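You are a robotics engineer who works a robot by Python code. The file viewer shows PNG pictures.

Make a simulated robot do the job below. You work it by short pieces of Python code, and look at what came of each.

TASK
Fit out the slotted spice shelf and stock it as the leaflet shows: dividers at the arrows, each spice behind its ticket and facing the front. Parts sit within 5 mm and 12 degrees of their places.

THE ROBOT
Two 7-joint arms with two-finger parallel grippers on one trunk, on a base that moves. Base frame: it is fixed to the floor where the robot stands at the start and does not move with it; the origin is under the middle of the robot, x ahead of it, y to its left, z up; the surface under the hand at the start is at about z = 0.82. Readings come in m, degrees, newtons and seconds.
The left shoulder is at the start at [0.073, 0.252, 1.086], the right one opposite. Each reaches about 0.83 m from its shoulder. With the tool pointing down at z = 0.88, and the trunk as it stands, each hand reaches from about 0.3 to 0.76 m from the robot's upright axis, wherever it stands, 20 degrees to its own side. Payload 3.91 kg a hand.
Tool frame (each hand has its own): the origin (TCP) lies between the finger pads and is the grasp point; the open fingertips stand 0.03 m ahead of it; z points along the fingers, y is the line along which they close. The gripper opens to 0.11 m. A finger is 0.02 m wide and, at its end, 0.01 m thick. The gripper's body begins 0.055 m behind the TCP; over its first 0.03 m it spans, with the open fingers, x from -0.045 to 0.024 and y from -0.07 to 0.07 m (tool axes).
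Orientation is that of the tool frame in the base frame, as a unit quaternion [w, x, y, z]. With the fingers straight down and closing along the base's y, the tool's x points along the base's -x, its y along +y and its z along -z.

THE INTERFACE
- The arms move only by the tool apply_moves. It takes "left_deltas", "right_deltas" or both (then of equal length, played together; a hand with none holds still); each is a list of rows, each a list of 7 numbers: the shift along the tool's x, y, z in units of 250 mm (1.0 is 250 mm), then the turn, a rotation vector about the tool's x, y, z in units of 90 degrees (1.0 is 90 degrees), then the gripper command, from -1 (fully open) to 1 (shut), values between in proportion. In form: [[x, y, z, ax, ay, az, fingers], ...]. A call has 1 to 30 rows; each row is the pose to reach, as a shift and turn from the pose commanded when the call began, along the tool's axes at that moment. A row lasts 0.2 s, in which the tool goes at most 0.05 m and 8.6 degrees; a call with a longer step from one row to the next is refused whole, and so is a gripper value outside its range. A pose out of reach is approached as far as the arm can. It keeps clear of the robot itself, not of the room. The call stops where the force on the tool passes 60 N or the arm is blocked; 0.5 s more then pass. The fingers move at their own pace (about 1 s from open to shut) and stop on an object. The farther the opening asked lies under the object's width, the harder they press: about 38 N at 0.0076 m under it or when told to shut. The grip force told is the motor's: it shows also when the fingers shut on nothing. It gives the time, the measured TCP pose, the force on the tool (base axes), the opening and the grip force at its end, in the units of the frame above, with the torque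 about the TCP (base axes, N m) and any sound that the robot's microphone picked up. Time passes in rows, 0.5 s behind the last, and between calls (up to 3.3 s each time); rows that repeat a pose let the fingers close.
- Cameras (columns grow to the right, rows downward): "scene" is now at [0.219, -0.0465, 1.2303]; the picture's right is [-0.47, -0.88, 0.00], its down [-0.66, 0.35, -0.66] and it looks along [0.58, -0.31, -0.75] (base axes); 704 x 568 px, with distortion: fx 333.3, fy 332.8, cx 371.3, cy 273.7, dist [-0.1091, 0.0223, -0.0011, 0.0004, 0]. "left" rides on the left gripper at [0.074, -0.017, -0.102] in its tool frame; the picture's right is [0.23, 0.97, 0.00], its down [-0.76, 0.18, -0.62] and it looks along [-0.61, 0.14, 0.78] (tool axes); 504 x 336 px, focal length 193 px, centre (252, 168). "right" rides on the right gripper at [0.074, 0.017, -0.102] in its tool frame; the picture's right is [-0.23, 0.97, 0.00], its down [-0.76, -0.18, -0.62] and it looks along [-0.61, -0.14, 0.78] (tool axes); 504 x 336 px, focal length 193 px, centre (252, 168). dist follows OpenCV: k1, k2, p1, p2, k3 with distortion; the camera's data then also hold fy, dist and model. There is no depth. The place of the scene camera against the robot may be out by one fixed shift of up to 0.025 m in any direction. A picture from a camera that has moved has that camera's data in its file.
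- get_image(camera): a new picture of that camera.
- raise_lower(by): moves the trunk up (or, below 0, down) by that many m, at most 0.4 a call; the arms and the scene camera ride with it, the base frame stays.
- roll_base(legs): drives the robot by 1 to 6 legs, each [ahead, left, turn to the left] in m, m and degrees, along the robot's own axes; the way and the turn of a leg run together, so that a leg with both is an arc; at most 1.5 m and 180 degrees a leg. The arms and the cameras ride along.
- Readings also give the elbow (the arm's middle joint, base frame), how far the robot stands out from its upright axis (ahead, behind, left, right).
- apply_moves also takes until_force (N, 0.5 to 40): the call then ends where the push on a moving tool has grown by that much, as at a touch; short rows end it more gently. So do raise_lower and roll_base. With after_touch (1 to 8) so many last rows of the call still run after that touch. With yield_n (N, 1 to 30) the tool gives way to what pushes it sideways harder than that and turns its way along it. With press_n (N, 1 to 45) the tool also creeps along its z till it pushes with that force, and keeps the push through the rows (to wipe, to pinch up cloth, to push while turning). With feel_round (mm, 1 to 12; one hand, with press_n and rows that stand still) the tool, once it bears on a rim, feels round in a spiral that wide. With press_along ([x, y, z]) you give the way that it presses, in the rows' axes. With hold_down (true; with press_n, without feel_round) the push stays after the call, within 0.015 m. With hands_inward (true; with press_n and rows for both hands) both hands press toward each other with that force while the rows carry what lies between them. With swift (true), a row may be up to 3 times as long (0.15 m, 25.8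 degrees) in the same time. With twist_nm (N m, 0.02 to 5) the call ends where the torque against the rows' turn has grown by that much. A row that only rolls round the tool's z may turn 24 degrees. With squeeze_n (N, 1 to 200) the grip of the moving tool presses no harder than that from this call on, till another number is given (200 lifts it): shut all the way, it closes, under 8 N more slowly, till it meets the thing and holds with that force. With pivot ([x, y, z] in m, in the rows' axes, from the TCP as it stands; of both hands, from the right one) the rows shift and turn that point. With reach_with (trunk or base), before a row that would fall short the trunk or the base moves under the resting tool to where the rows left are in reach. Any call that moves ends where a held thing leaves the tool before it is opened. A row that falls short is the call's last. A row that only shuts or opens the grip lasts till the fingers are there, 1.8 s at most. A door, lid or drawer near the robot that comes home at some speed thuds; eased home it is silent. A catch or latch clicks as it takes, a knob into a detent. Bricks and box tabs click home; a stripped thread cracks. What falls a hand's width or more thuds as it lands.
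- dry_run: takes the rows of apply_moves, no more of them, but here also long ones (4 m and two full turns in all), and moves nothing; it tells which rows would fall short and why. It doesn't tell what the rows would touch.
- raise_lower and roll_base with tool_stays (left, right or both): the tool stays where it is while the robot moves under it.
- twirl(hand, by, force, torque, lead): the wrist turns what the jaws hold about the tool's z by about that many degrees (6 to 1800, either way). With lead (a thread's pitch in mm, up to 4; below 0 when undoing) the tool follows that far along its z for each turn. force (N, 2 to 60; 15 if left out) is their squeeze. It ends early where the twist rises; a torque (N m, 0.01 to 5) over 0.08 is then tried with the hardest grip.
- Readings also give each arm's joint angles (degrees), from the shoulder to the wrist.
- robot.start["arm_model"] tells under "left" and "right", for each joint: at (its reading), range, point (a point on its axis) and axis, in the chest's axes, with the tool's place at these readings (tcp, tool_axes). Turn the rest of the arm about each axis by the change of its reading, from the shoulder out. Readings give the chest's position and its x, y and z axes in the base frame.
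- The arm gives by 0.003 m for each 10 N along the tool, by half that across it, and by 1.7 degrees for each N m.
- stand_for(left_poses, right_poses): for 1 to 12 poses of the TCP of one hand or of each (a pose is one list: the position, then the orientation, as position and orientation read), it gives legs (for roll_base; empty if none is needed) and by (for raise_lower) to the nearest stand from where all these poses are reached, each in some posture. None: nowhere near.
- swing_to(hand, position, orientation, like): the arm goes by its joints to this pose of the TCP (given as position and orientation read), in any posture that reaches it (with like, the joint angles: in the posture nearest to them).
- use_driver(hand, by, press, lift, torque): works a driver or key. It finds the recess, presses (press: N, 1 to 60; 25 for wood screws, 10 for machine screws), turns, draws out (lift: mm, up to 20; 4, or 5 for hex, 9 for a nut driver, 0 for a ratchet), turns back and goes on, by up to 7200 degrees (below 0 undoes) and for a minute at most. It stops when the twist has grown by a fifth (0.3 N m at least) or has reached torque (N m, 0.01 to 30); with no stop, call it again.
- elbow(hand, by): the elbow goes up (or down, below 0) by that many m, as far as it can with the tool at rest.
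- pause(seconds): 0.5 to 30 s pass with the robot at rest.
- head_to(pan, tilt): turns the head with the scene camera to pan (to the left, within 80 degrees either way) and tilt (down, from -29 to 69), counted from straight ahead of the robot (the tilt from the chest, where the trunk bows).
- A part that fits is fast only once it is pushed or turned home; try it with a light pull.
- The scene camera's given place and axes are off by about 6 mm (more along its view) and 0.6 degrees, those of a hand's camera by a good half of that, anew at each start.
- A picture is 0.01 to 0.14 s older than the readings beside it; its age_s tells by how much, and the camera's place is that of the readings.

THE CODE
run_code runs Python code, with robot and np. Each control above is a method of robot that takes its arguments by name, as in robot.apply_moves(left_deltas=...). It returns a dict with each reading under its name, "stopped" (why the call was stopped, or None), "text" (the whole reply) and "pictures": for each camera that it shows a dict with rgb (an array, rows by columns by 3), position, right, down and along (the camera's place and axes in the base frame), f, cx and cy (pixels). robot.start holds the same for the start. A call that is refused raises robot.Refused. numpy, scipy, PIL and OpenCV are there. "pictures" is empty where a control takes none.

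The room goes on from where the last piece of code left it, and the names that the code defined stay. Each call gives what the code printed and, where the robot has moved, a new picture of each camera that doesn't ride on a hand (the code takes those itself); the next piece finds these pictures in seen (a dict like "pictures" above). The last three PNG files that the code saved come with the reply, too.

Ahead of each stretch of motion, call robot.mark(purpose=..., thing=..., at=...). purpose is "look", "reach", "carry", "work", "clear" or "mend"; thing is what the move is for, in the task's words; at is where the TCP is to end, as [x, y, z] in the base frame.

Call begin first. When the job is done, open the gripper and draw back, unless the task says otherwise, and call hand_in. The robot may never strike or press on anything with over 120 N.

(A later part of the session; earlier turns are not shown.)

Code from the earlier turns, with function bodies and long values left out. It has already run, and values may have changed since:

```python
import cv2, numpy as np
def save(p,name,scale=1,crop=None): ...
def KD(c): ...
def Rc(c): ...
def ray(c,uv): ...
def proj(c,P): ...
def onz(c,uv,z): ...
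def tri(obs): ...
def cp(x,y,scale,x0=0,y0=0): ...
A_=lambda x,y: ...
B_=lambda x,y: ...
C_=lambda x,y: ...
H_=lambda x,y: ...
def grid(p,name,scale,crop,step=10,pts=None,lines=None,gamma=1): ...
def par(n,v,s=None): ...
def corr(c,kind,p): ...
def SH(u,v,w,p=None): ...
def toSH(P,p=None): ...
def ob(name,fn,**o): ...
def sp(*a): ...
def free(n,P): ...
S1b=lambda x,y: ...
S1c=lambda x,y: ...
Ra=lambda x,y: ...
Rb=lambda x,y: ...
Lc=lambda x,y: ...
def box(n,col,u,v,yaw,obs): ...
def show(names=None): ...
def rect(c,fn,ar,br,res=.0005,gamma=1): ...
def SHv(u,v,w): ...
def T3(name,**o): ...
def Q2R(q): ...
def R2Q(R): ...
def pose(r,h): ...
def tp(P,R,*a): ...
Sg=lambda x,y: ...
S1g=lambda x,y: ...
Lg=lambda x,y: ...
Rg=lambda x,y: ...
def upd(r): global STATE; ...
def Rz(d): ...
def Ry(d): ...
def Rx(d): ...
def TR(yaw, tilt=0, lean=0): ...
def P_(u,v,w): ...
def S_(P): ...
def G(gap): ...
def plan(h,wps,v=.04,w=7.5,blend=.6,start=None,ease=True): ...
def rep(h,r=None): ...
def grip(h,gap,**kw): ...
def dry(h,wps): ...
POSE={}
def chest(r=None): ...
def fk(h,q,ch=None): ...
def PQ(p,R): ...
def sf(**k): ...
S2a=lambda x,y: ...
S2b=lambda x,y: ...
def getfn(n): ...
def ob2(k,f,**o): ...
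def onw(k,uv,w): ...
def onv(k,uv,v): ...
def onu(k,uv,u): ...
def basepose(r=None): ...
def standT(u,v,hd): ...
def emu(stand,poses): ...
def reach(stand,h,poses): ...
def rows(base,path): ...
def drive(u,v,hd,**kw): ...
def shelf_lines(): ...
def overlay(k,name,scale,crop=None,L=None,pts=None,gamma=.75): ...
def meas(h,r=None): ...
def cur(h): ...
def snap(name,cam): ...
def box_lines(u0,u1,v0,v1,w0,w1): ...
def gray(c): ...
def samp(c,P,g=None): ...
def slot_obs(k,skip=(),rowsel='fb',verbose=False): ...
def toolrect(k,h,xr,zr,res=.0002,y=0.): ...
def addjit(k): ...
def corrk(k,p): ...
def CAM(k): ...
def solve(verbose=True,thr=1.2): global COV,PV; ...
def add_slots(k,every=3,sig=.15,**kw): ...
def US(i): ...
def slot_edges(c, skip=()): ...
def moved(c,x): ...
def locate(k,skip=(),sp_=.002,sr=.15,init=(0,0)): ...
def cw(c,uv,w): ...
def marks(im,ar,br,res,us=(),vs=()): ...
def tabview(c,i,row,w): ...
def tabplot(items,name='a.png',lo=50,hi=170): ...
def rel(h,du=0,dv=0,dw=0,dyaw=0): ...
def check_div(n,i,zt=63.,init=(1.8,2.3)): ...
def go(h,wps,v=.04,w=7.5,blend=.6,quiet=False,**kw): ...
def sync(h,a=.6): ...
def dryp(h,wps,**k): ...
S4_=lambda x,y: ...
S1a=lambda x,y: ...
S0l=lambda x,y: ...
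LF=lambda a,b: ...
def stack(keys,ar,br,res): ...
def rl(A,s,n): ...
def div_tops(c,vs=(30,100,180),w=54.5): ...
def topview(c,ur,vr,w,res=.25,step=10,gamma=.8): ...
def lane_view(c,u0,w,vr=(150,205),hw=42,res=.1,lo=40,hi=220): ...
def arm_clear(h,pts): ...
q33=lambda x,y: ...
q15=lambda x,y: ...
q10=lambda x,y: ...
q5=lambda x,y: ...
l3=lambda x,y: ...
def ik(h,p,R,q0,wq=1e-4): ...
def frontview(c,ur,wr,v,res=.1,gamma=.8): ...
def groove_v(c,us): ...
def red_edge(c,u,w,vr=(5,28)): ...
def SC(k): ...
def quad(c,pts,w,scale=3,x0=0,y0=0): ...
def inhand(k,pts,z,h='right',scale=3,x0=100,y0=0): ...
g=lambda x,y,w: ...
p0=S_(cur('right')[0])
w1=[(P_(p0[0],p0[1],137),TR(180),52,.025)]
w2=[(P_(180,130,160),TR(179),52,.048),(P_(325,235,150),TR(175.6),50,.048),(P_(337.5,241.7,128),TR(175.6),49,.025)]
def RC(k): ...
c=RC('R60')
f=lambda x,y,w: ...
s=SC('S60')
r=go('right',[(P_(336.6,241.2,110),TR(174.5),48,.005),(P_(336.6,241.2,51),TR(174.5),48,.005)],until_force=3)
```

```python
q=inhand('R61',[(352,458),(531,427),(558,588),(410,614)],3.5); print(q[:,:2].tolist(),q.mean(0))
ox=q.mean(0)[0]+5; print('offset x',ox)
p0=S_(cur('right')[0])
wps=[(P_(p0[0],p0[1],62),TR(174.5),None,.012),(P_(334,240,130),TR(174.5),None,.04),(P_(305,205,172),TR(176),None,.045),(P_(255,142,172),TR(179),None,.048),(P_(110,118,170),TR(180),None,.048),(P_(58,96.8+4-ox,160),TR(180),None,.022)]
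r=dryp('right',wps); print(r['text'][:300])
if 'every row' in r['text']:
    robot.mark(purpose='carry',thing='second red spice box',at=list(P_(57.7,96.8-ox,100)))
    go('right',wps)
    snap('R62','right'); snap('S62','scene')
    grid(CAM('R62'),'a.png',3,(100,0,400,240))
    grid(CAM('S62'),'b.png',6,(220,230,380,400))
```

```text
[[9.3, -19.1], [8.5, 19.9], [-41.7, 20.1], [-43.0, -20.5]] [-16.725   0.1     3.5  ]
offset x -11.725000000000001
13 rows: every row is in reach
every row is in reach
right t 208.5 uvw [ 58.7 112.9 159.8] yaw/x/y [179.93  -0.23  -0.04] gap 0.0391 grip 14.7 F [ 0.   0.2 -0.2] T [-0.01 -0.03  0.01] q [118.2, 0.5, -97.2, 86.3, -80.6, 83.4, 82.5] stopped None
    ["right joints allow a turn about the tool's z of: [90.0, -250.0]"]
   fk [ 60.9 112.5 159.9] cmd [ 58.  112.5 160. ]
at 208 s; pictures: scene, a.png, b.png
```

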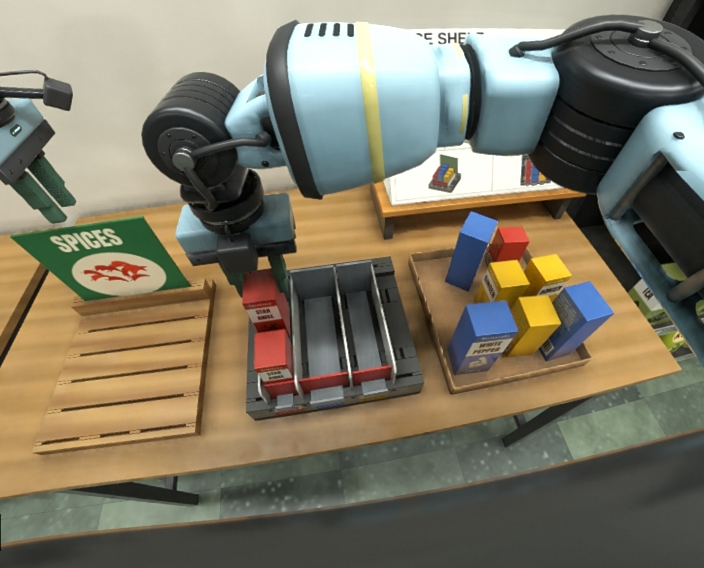

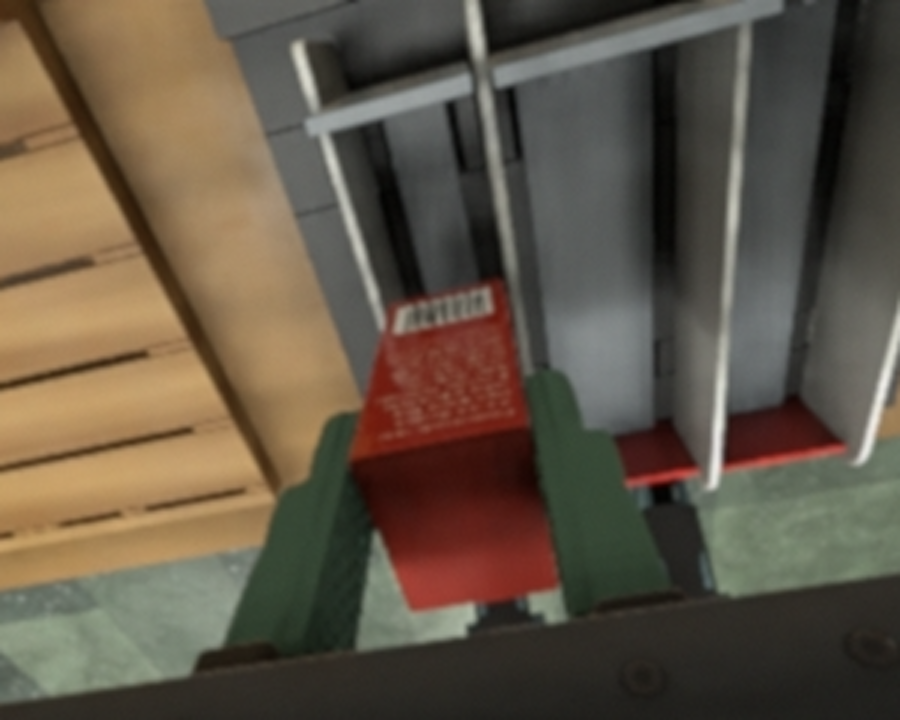

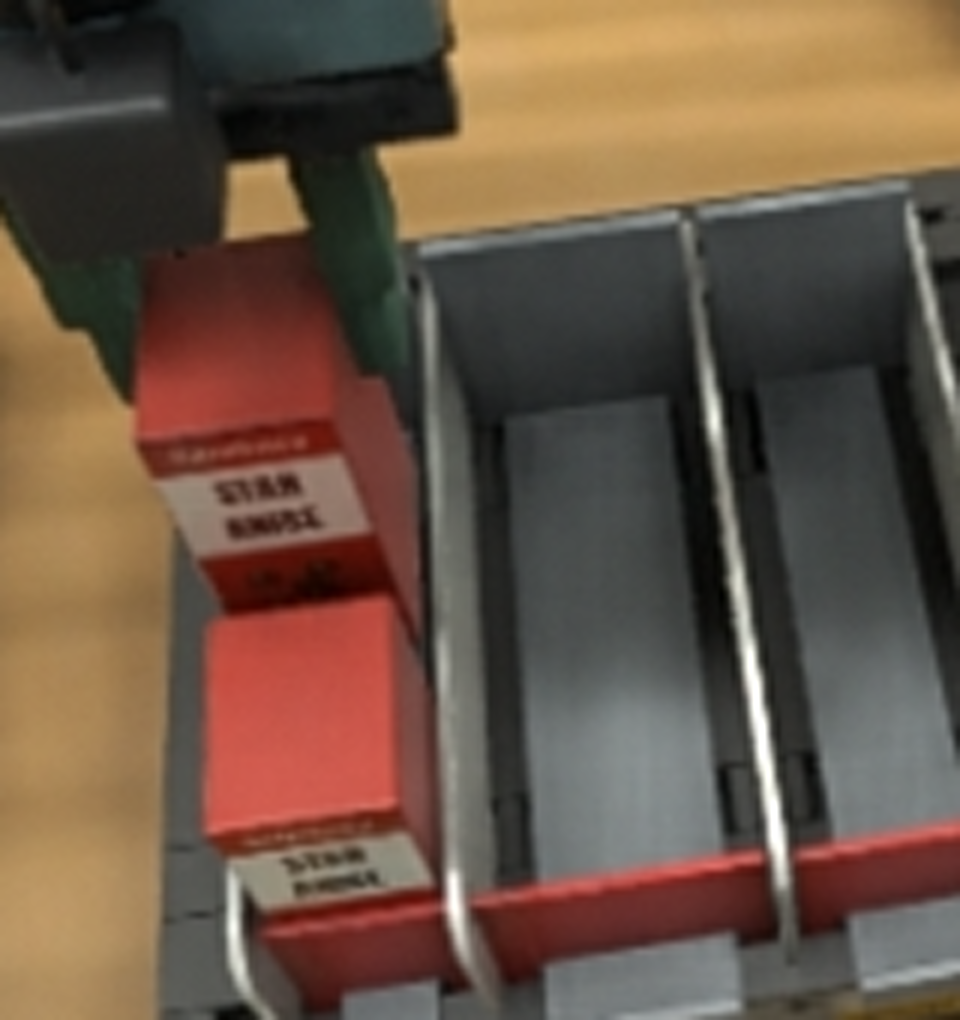

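```python
c=RC('R62'); W=S_(POSE['R62']['right'][0])[2]; f=lambda x,y,w:cw(c,cp(x,y,3,100,0),w)
print('back bottom',f(389,304,W-96.5),f(502,279,W-96.5)); print('top',f(352,458,W-3.5),f(531,427,W-3.5),f(558,588,W-3.5),f(412,610,W-3.5))
print('div',f(382,325,54.5),f(328,145,54.5),f(520,320,54.5),f(490,120,54.5))
print('tray plate front top',f(308,135,78),f(470,95,78),'front plate base',f(630,437,3),f(760,412,3))
s=SC('S62'); quad(s,[(147,259),(312,233),(332,419),(135,441)],W-3.5,6,220,230); quad(s,[(208,620),(390,595),(398,808),(205,835)],96,6,220,230)
```

```text
back bottom [ 39.7 126.7  63.4] [ 78.8 126.4  63.4]
top [ 40.  126.2 156.4] [ 79.1 125.4 156.4] [ 79.1  75.4 156.4] [ 39.5  75.4 156.4]
div [ 33.2 117.   54.5] [ 34.  174.6  54.5] [ 82.8 107.7  54.5] [ 83.4 170.   54.5]
tray plate front top [ 34.6 179.7  78. ] [ 78.7 178.8  78. ] front plate base [130.4  12.7   3. ] [195.2  13.3   3. ]
centre [ 58.4 100.4] sides [34.7, 48.4, 38.7, 45.9] ang [1.8, -85.3, 178.2, 90.0]
centre [58.3 45.4] sides [39.7, 50.0, 39.5, 49.9] ang [-0.1, -89.8, 179.7, 90.5]
at 208 s; pictures: none, as the robot has not moved
```

```python
go('right',[(*rel('right',-.8,-.5,-6),None,.004),(*rel('right',-.8,-2,-30),None,.005),(*rel('right',-.8,-4,-52),None,.005),(*rel('right',-.8,-4,-68),None,.003)],until_force=4)
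snap('R63','right'); snap('S63','scene')
grid(CAM('R63'),'a.png',3,(100,0,400,240))
grid(CAM('S63'),'b.png',6,(220,240,380,410))
```

```text
ended short by [0.4 0.  9.3]
right t 212.3 uvw [ 57.3 108.9 101.7] yaw/x/y [179.93  -0.21  -0.15] gap 0.0391 grip 14.3 F [ 0.1 -0.1 -0.3] T [ 0.02 -0.02 -0.03] q [113.0, -0.5, -101.3, 86.3, -85.4, 78.8, 83.8] stopped stopped in row 17 (right hand): the force on the tool changed by as much as was asked; the commanded pose now lies on the row's line, as far along as the tool got
    ["right joints allow a turn about the tool's z of: [90.0, -250.0]", "stopped in row 17 (right hand): the force on the tool changed by as much as was asked; the commanded pose now lies on the row's line, as far along as the tool got"]
   fk [ 57.8 108.1 100.8] cmd [ 57.2 108.5 101.3]
at 212 s; pictures: scene, a.png, b.png
```

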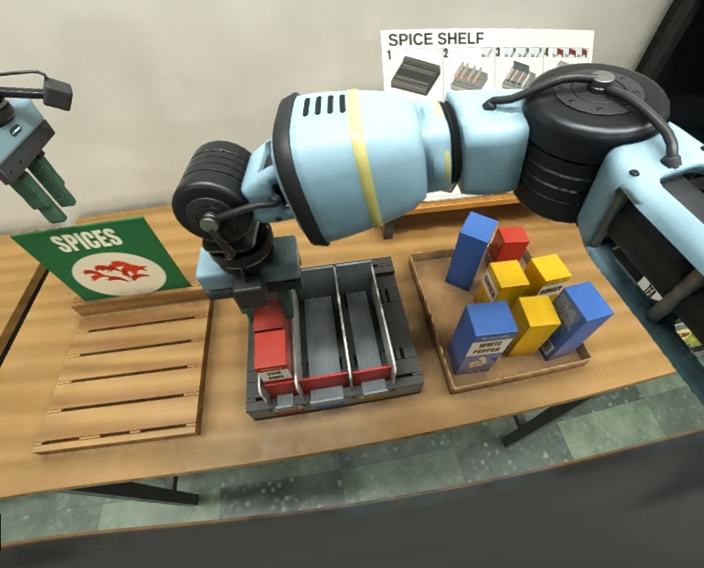

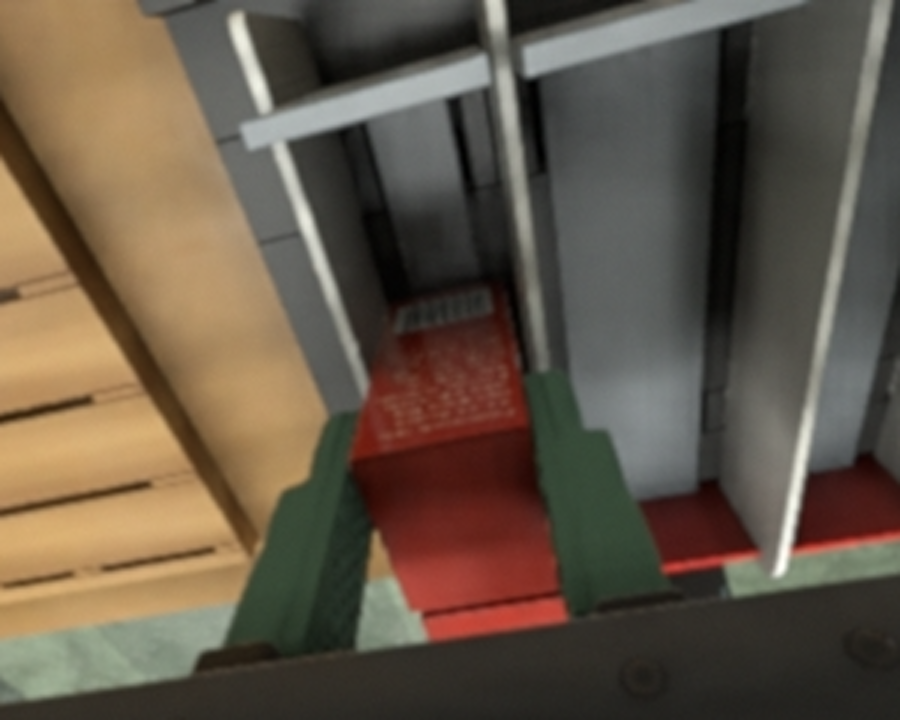

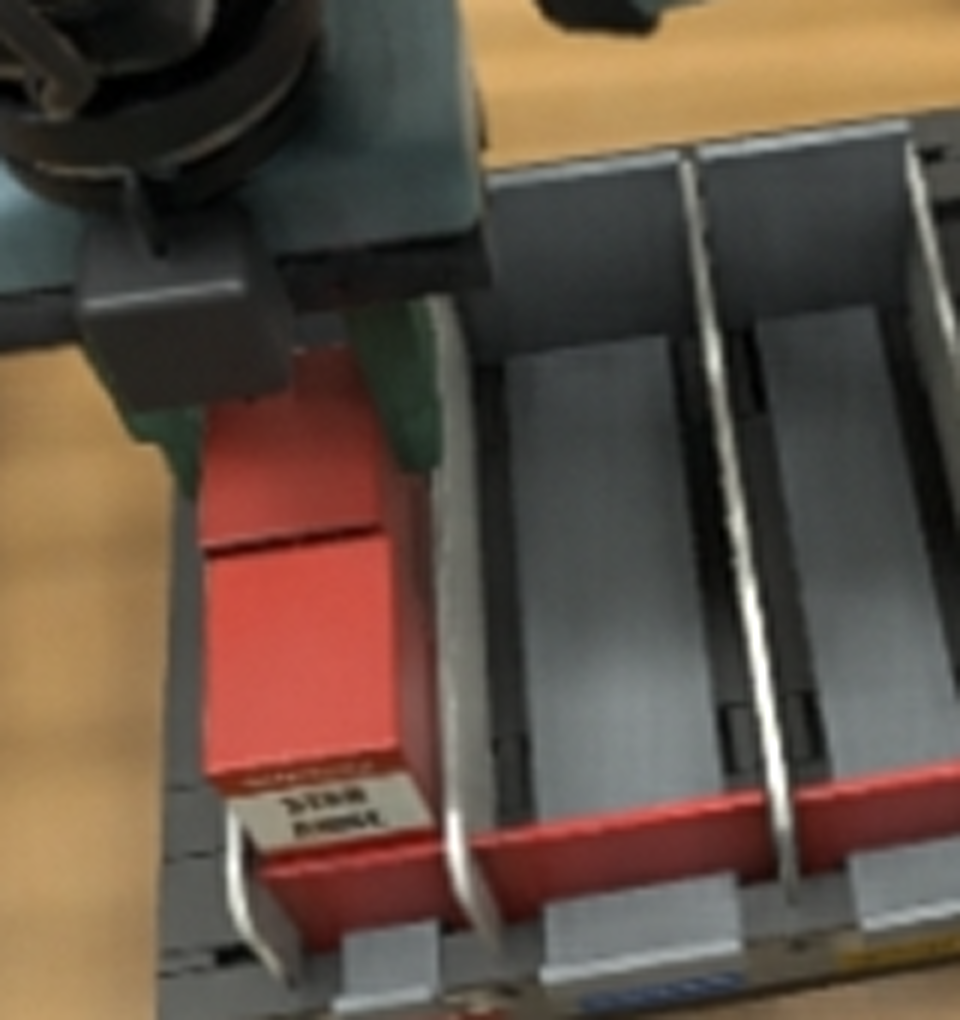

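```python
p0=S_(cur('right')[0])
w1=[(P_(p0[0],p0[1],138),TR(180),52,.025)]
w2=[(P_(180,145,160),TR(200),52,.048),(P_(450,220,155),TR(258),53,.048),(P_(492.3,224.5,122),TR(264.2),53,.025)]
r=dryp('right',w1+w2+[(P_(492.3,224.5,51),TR(264.2),53,.025)]); print(r['text'][:400])
if 'every row' in r['text']:
    robot.mark(purpose='clear',thing='second red spice box',at=list(P_(p0[0],p0[1],138)))
    grip('right',51)
    go('right',w1,quiet=True)
    robot.mark(purpose='reach',thing='third red spice box',at=list(P_(492.3,224.5,51)))
    go('right',w2,w=8.3)
    snap('R64','right'); snap('S64','scene')
    grid(CAM('R64'),'a.png',3,(100,0,400,240))
    grid(CAM('S64'),'b.png',6,(230,250,430,420))
```

```text
19 rows: every row is in reach
every row is in reach
right t 212.8 uvw [ 57.4 108.8 101.6] yaw/x/y [179.93  -0.21  -0.15] gap 0.0511 grip 0.1 F [-0.4 -0.7 -0.3] T [-0.03  0.01 -0.03] q [113.0, -0.5, -101.3, 86.3, -85.4, 78.8, 83.8] stopped None
    ["right joints allow a turn about the tool's z of: [90.0, -250.0]"]
right t 217.0 uvw [490.8 224.8 121.7] yaw/x/y [-95.73  -0.13   0.22] gap 0.0522 grip 0.0 F [-0.3  0.5 -0.4] T [0.02 0.03 0.01] q [112.3, 49.1, -98.4, 80.9, -86.8, 84.2, -55.0] stopped None
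    ["right joints allow a turn about the tool's z of: [220.0, -110.0]"]
   fk [491.9 226.2 122.5] cmd [492.3 224.5 122. ]
at 217 s; pictures: scene, a.png, b.png
```

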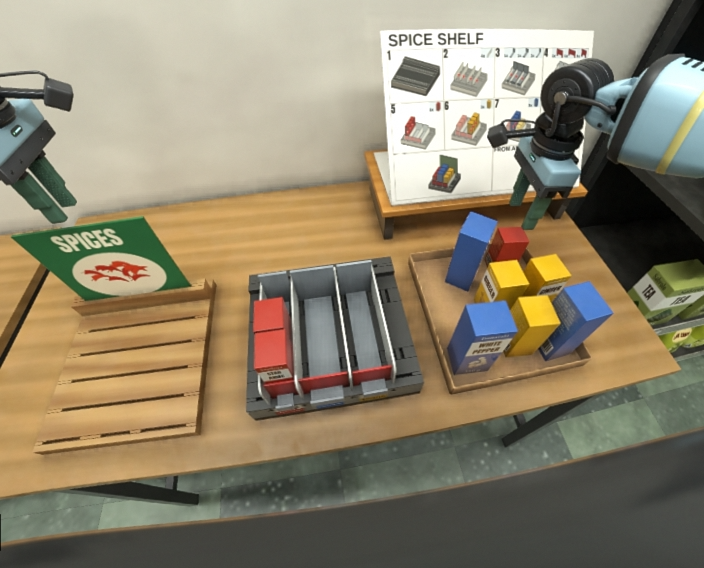

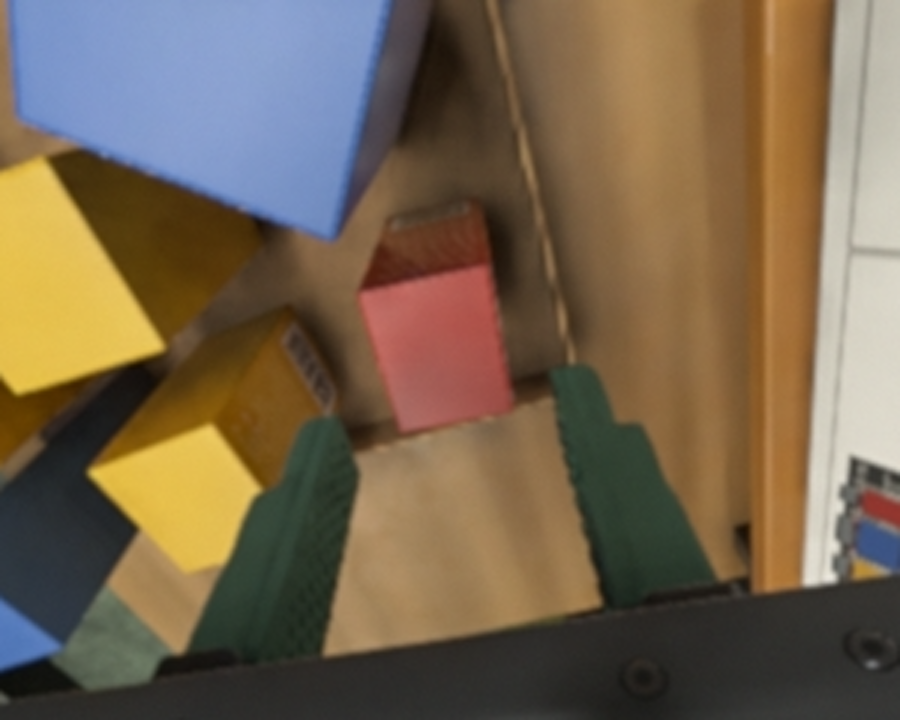

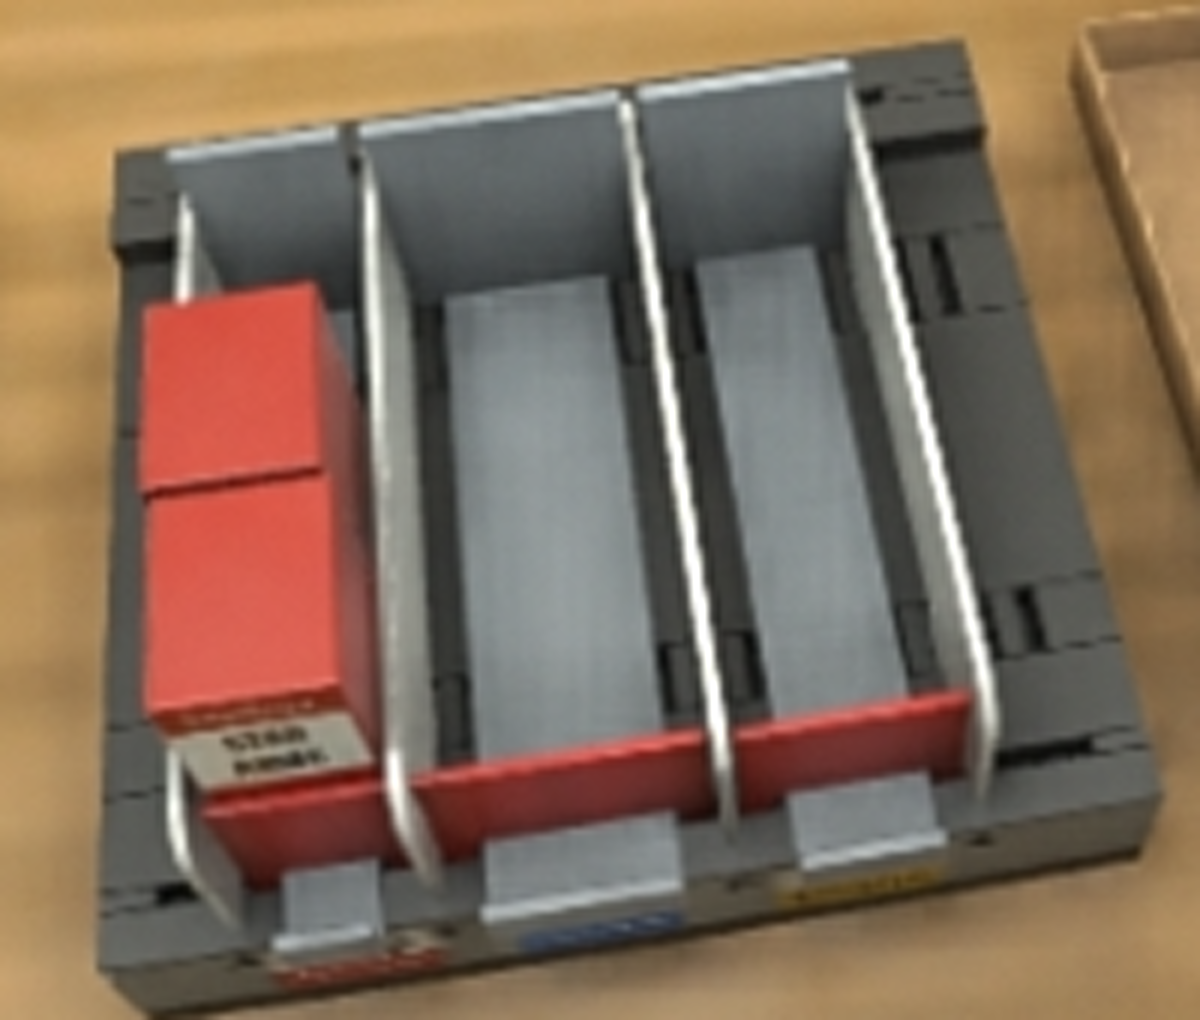

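```python
c=RC('R64'); Q=quad(c,[(359,291),(490,265),(513,409),(400,432)],48,3,100,0)
s=SC('S64'); quad(s,[(145,306),(315,280),(323,466),(139,491)],96,6,230,250)
def yaw_of(Q):
    e=[Q[(i+1)%4]-Q[i] for i in range(4)]; a=np.array([np.arctan2(x[1],x[0]) for x in e]); return np.degrees(np.angle(np.exp(4j*a).mean())/4)
print(yaw_of(Q))
t=Q.mean(0); yw=270+yaw_of(Q)
assert abs(t[0]-492.3)<4 and abs(t[1]-224.5)<4 and abs(yw-264.2)<4
go('right',[(P_(t[0],t[1],90),TR(yw),53,.03),(P_(t[0],t[1],51),TR(yw),53,.02)])
grip('right',30,squeeze_n=15)
snap('R65','right'); grid(CAM('R65'),'a.png',3,(100,0,400,240))
```

```text
centre [489.7 219.5] sides [39.7, 48.4, 40.3, 50.0] ang [82.3, -7.0, -95.4, 172.3]
centre [55.9 97.6] sides [39.8, 50.1, 40.4, 49.2] ang [1.0, -89.2, 179.7, 90.1]
-6.953007363603532
Traceback (most recent call last):
  File "code107", line 7, in <module>
    assert abs(t[0]-492.3)<4 and abs(t[1]-224.5)<4 and abs(yw-264.2)<4
           ^^^^^^^^^^^^^^^^^^^^^^^^^^^^^^^^^^^^^^^^^^^^^^^^^^^^^^^^^^^
AssertionError
at 217 s; pictures: none, as the robot has not moved
```

```python
go('right',[(P_(490.5,220.0,92),TR(263.2),54,.025),(P_(490.5,220.0,51),TR(263.2),54,.02)])
snap('R65a','right')
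grip('right',30,squeeze_n=15)
snap('R65','right'); grid(CAM('R65a'),'a.png',3,(100,0,400,240)); grid(CAM('R65'),'b.png',3,(100,0,400,240))
```

```text
right t 218.3 uvw [491.5 220.5  51.9] yaw/x/y [-96.65  -0.1    0.06] gap 0.054 grip 0.1 F [-0.9  0.2 -0.3] T [ 0.01 -0.02 -0.01] q [105.2, 48.6, -99.7, 80.1, -90.2, 76.9, -53.9] stopped None
    ["right joints allow a turn about the tool's z of: [220.0, -110.0]"]
   fk [491.7 221.1  51.6] cmd [490.5 220.   51. ]
right t 219.5 uvw [491.5 220.8  52. ] yaw/x/y [-97.06  -0.07   0.32] gap 0.039 grip 13.5 F [ 0.1  0.1 -0.2] T [-0.01  0.06  0.  ] q [105.1, 48.6, -99.6, 80.0, -90.2, 76.9, -53.5] stopped None
    ["right joints allow a turn about the tool's z of: [220.0, -110.0]"]
at 220 s; pictures: scene, a.png, b.png
```

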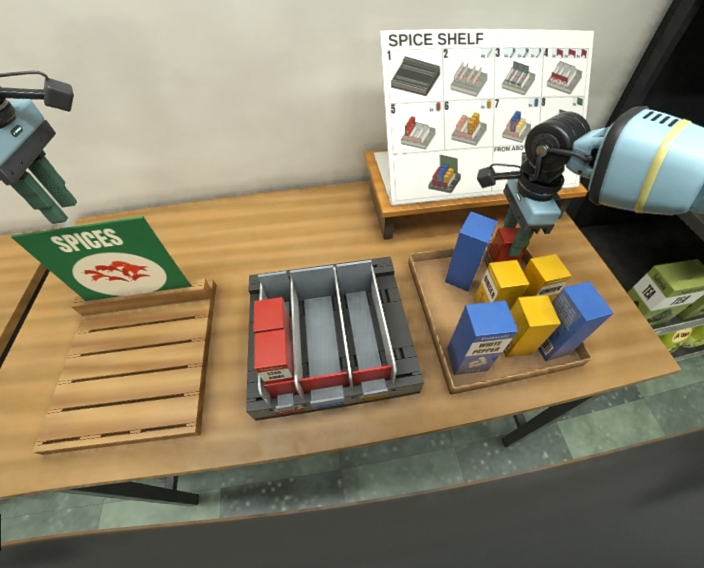

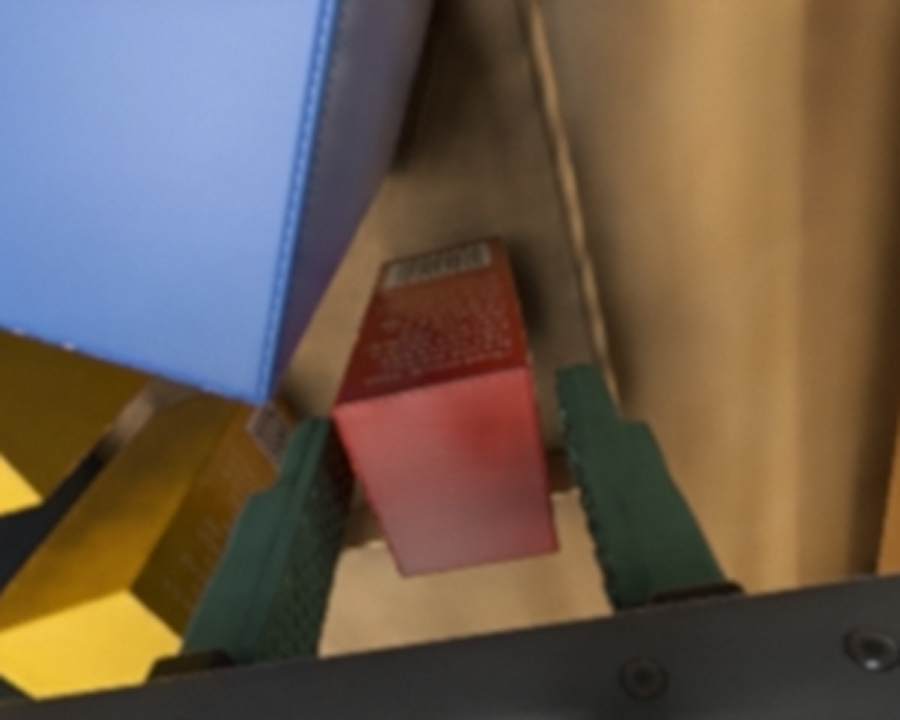

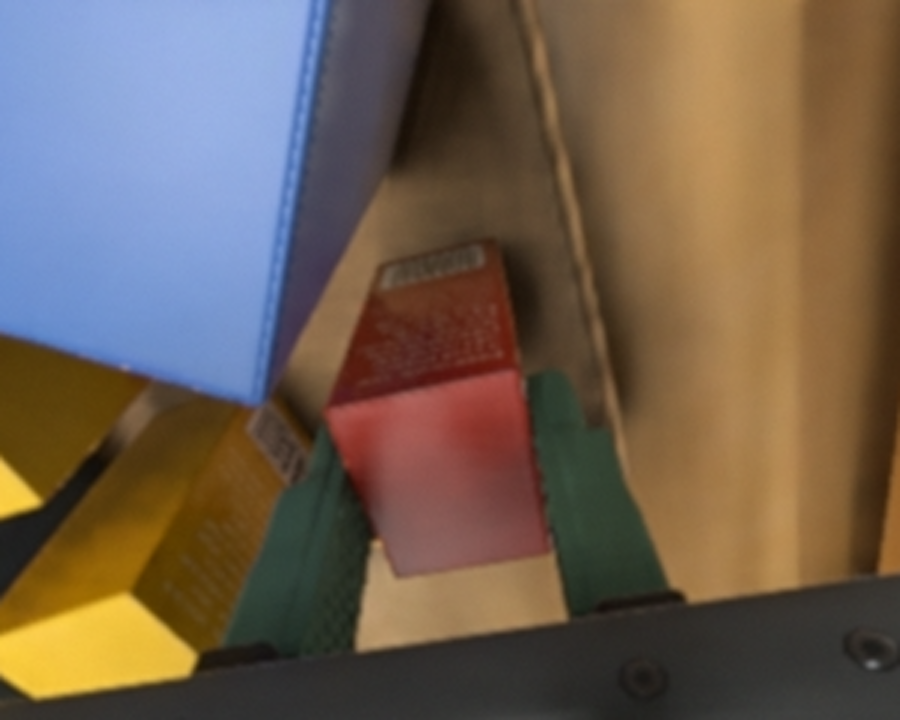

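```python
q=inhand('R65',[(328,408),(520,369),(549,552),(396,577)],4); ox=q.mean(0)[0]+5.2; print(q[:,:2].tolist(),'offset x',ox)
p0=S_(cur('right')[0])
wps=[(P_(p0[0],p0[1],62),TR(263.2),None,.012),(P_(p0[0],p0[1],150),TR(263.2),None,.04),(P_(478,216,212),TR(258),None,.045),(P_(380,195,216),TR(236),None,.048),(P_(110,153,214),TR(182),None,.048),(P_(57.3,150-ox,200),TR(180),None,.02)]
r=dryp('right',wps); print(r['text'][:300])
if 'every row' in r['text']:
    robot.mark(purpose='carry',thing='third red spice box',at=list(P_(57.7,150-ox,100)))
    go('right',wps,w=8.3)
    snap('R66','right'); snap('S66','scene')
    grid(CAM('R66'),'a.png',3,(100,0,400,240))
    grid(CAM('S66'),'b.png',6,(220,200,380,370))
```

```text
[[20.4, -19.9], [20.3, 19.8], [-30.1, 19.5], [-30.2, -20.3]] offset x 0.3000000000000007
19 rows: every row is in reach
every row is in reach
right t 223.6 uvw [ 60.5 149.3 197.4] yaw/x/y [-179.96    0.19    0.26] gap 0.0391 grip 13.2 F [-0.2 -0.5 -1.1] T [-0.01 -0.01  0.  ] q [121.9, -1.7, -97.1, 76.2, -76.2, 86.0, 74.3] stopped None
    ["right joints allow a turn about the tool's z of: [100.0, -240.0]"]
   fk [ 60.7 151.6 196.8] cmd [ 57.3 149.7 200. ]
at 224 s; pictures: scene, a.png, b.png
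```

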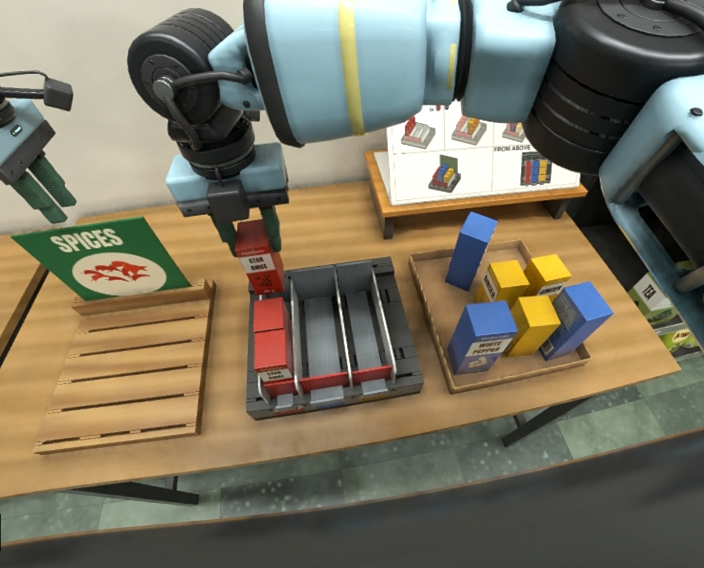

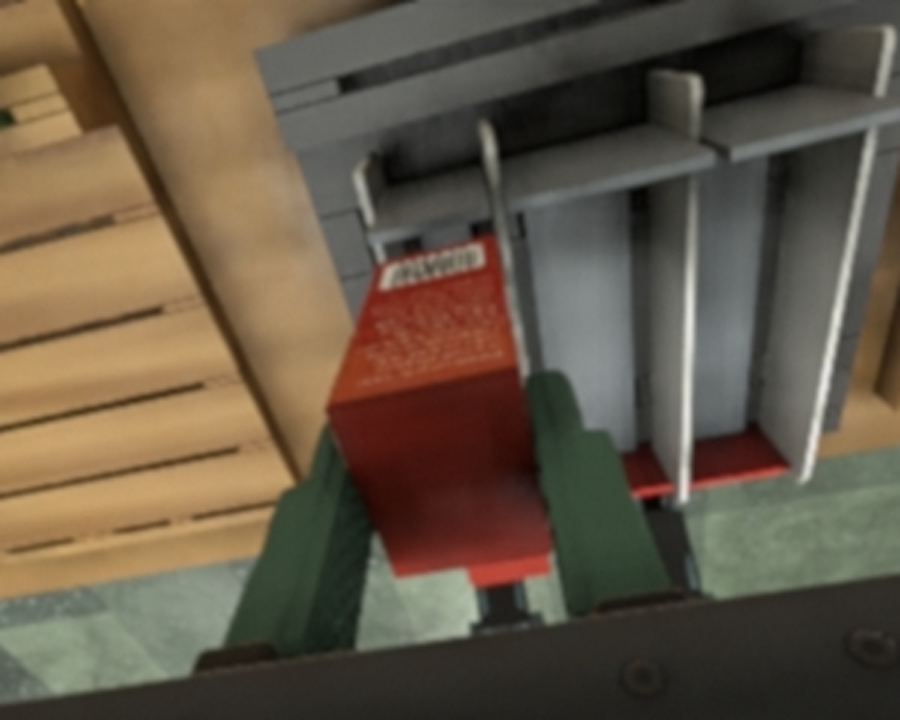

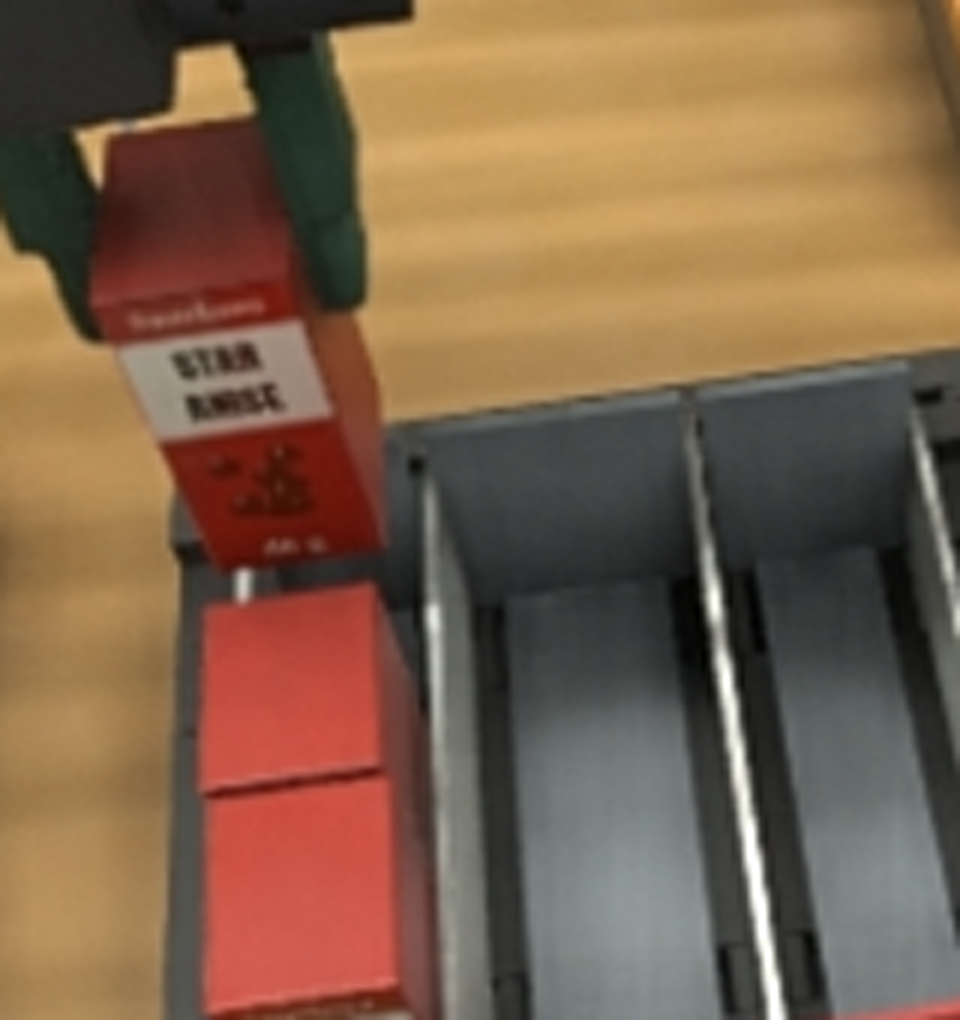

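```python
c=RC('R66'); W=S_(POSE['R66']['right'][0])[2]; f=lambda x,y,w:cw(c,cp(x,y,3,100,0),w); print(W)
print('back bottom',f(375,265,W-97),f(493,236,W-97))
print('div',f(380,258,54.5),f(361,180,54.5),f(518,320,54.5),f(490,150,54.5))
print('tray plate front top',f(370,246,78),f(488,220,78),f(512,212,78),f(712,163,78))
s=SC('S66'); g=lambda x,y,w:cw(s,cp(x,y,6,220,200),w)
print('front bottom',g(221,570,W-97),g(384,547,W-97)); print('front top',g(91,304,W-4),g(287,278,W-4))
print('box2 back',g(205,604,96),g(372,582,96))
```

```text
197.1
back bottom [ 39.6 177.4 100.1] [ 79.2 177.7 100.1]
div [ 33.8 168.1  54.5] [ 35.1 196.2  54.5] [ 84.2 130.8  54.5] [ 83.8 195.2  54.5]
tray plate front top [ 35.7 178.5  78. ] [ 78.7 177.7  78. ] [ 87.3 178.5  78. ] [154.5 178.7  78. ]
front bottom [ 40.6 128.8 100.1] [ 78.8 129.  100.1]
front top [ 39.2 128.9 193.1] [ 77.9 129.  193.1]
box2 back [ 36.  122.7  96. ] [ 75.1 122.4  96. ]
at 224 s; pictures: none, as the robot has not moved
```

```python
r=go('right',[(*rel('right',-.3,-2.2,-3),None,.003),(*rel('right',-.3,-2.2,-28),None,.004),(*rel('right',0,-2.0,-92),None,.005),(*rel('right',0,-2.0,-106),None,.003)],until_force=3.5)
snap('R67','right'); snap('S67','scene')
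grid(CAM('R67'),'a.png',3,(100,0,400,240))
grid(CAM('S67'),'b.png',6,(220,230,380,400))
```

```text
ended short by [-0.4  1.   6.2]
right t 229.4 uvw [ 56.2 148.5 100.1] yaw/x/y [-179.96    0.3     0.28] gap 0.0391 grip 13.0 F [ 0.5  0.1 -0.9] T [ 0.02 -0.03  0.  ] q [113.5, -2.8, -103.1, 76.7, -83.0, 78.2, 75.9] stopped stopped in row 27 (right hand): the force on the tool changed by as much as was asked; the commanded pose now lies on the row's line, as far along as the tool got
    ["right joints allow a turn about the tool's z of: [100.0, -240.0]", "stopped in row 27 (right hand): the force on the tool changed by as much as was asked; the commanded pose now lies on the row's line, as far along as the tool got"]
   fk [ 57.6 148.9 100.3] cmd [ 57.3 147.7 100.2]
at 229 s; pictures: scene, a.png, b.png
```

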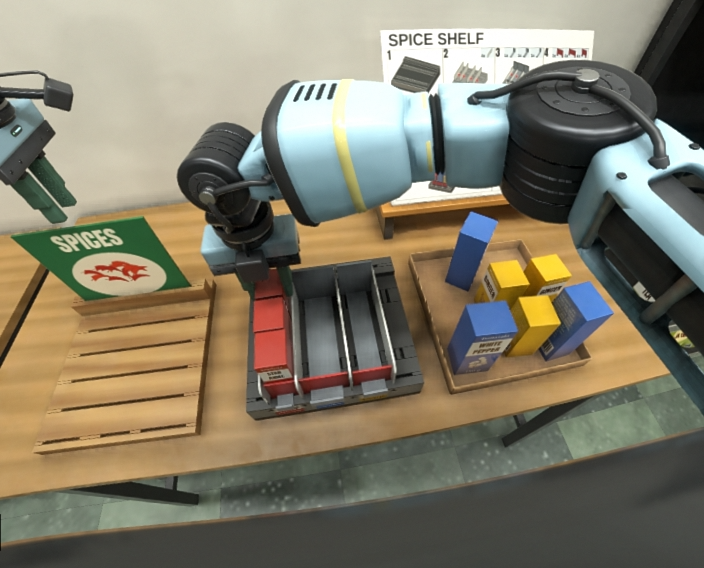

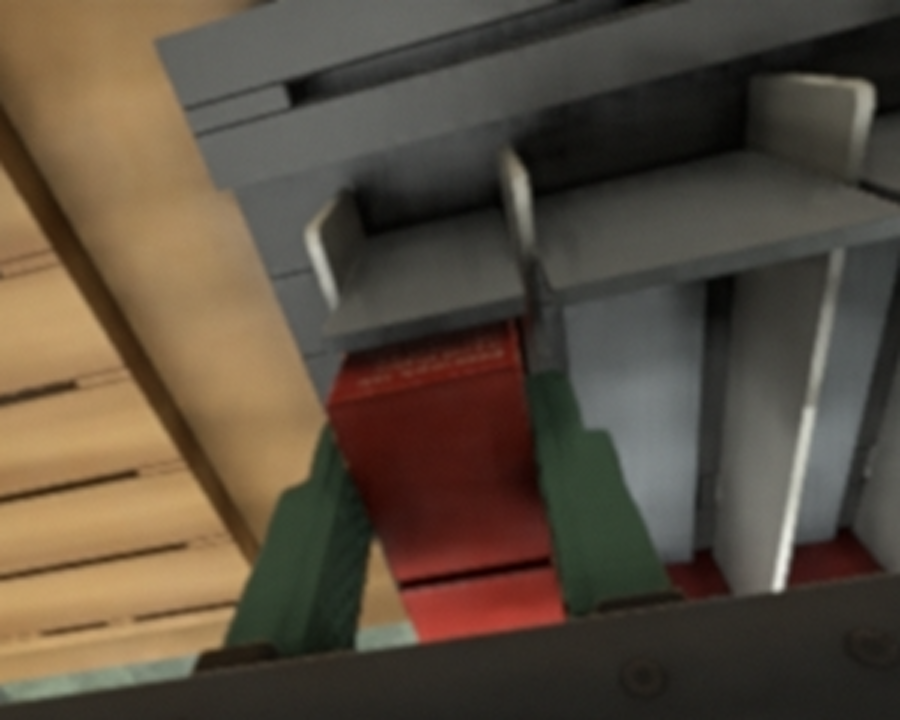

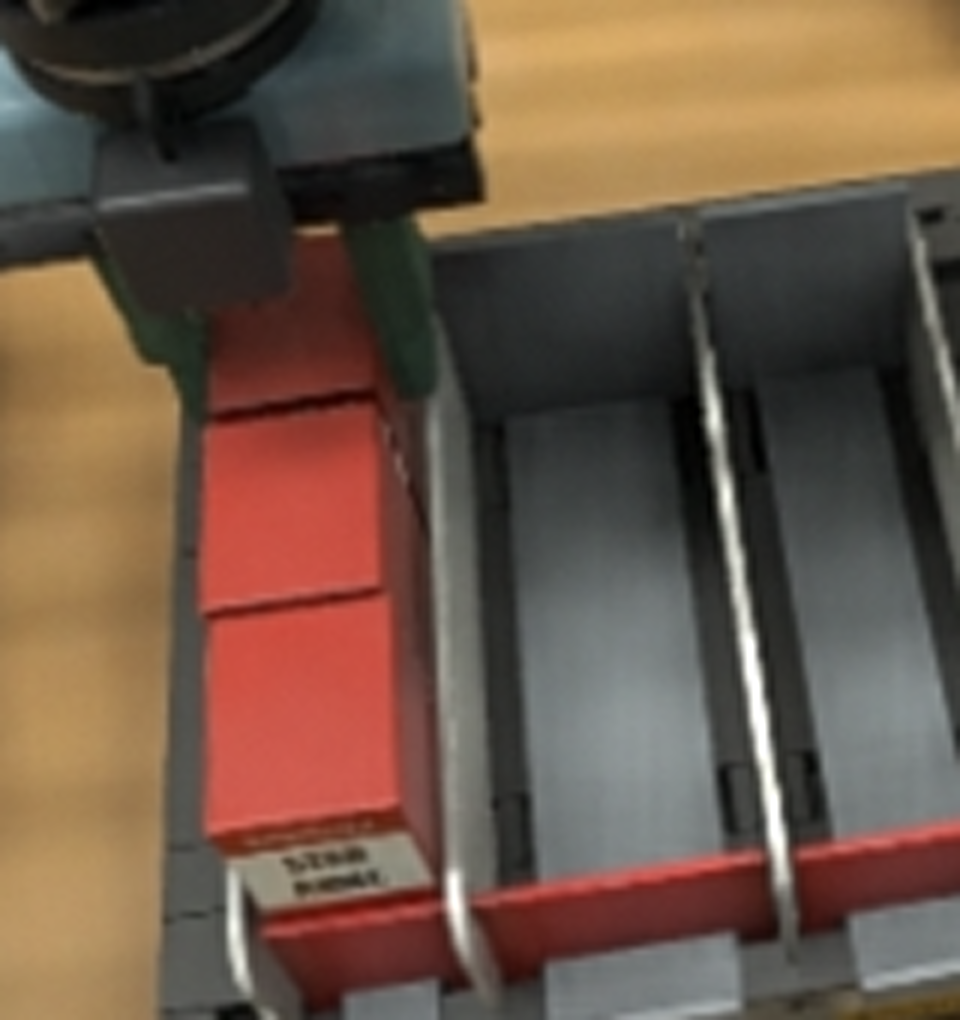

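```python
def RC(k,dy=-.0005):
    c=dict(CAM(k)); R=POSE[k]['right'][1]; c['position']=np.array(c['position'])+R@np.array([.005,dy,0]); return c
for x in (8,10): 
    c=CAM('R67'); p,R=POSE['R67']['right']; A=R.T@(np.array(c['position'])-p)
    for px in [(530,376),(566,374),(583,430),(608,430),(668,590),(680,595)]:
        B=R.T@(onz(c,cp(*px,3,100,0),c['position'][2]-.1)-p); t=((x-5)/1000-A[0])/(B[0]-A[0]); print(x,px,np.round((A+t*(B-A))*1000,1))
p0=S_(cur('right')[0])
w1=[(P_(p0[0],p0[1],138),TR(180),52,.025)]
w2=[(P_(170,142,160),TR(160),55,.048),(P_(395,129,160),TR(95),60,.048),(P_(432.6,127.5,132),TR(88.2),60,.025)]
r=dryp('right',w1+w2+[(P_(432.6,127.5,67.5),TR(88.2),60,.025)]); print(r['text'][:400])
if 'every row' in r['text']:
    robot.mark(purpose='clear',thing='third red spice box',at=list(P_(p0[0],p0[1],138)))
    grip('right',51)
    go('right',w1,quiet=True)
    robot.mark(purpose='reach',thing='first yellow spice box (ginger)',at=list(P_(432.6,127.5,67.5)))
    go('right',w2,w=8.3)
    snap('R68','right'); snap('S68','scene')
    grid(CAM('R68'),'a.png',3,(100,0,400,240))
    grid(CAM('S68'),'b.png',6,(230,250,430,420))
```

```text
8 (530, 376) [ 3.  23.1 36.6]
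8 (566, 374) [ 3.  31.9 33.7]
8 (583, 430) [ 3.  31.6  7. ]
8 (608, 430) [ 3.  36.6  5.2]
8 (668, 590) [  3.   36.2 -40.6]
8 (680, 595) [  3.   37.6 -41.9]
10 (530, 376) [ 5.  22.9 32.6]
10 (566, 374) [ 5.  31.5 29.9]
10 (583, 430) [ 5.  31.2  3.9]
10 (608, 430) [ 5.  36.1  2.2]
10 (668, 590) [  5.   35.7 -42.3]
10 (680, 595) [  5.   37.1 -43.5]
19 rows: every row is in reach
every row is in reach
right t 230.0 uvw [ 59.  147.6 100.5] yaw/x/y [179.7    0.07   0.25] gap 0.0512 grip 0.1 F [ 0.1 -1.  -0.8] T [ 0.05 -0.02  0.02] q [113.5, -2.6, -103.1, 77.0, -83.0, 78.1, 76.4] stopped None
    ["right joints allow a turn about the tool's z of: [100.0, -240.0]"]
right t 234.2 uvw [432.4 130.9 132.1] yaw/x/y [88.06 -0.13 -0.19] gap 0.0601 grip 0.2 F [-0.6  0.5  1. ] T [-0.    0.06  0.03] q [122.7, 55.9, -109.9, 108.8, -85.4, 79.4, 140.9] stopped None
    ["right joints allow a turn about the tool's z of: [30.0, -310.0]"]
   fk [431.9 130.7 133.3] cmd [432.6 127.5 132. ]
at 234 s; pictures: scene, a.png, b.png
```

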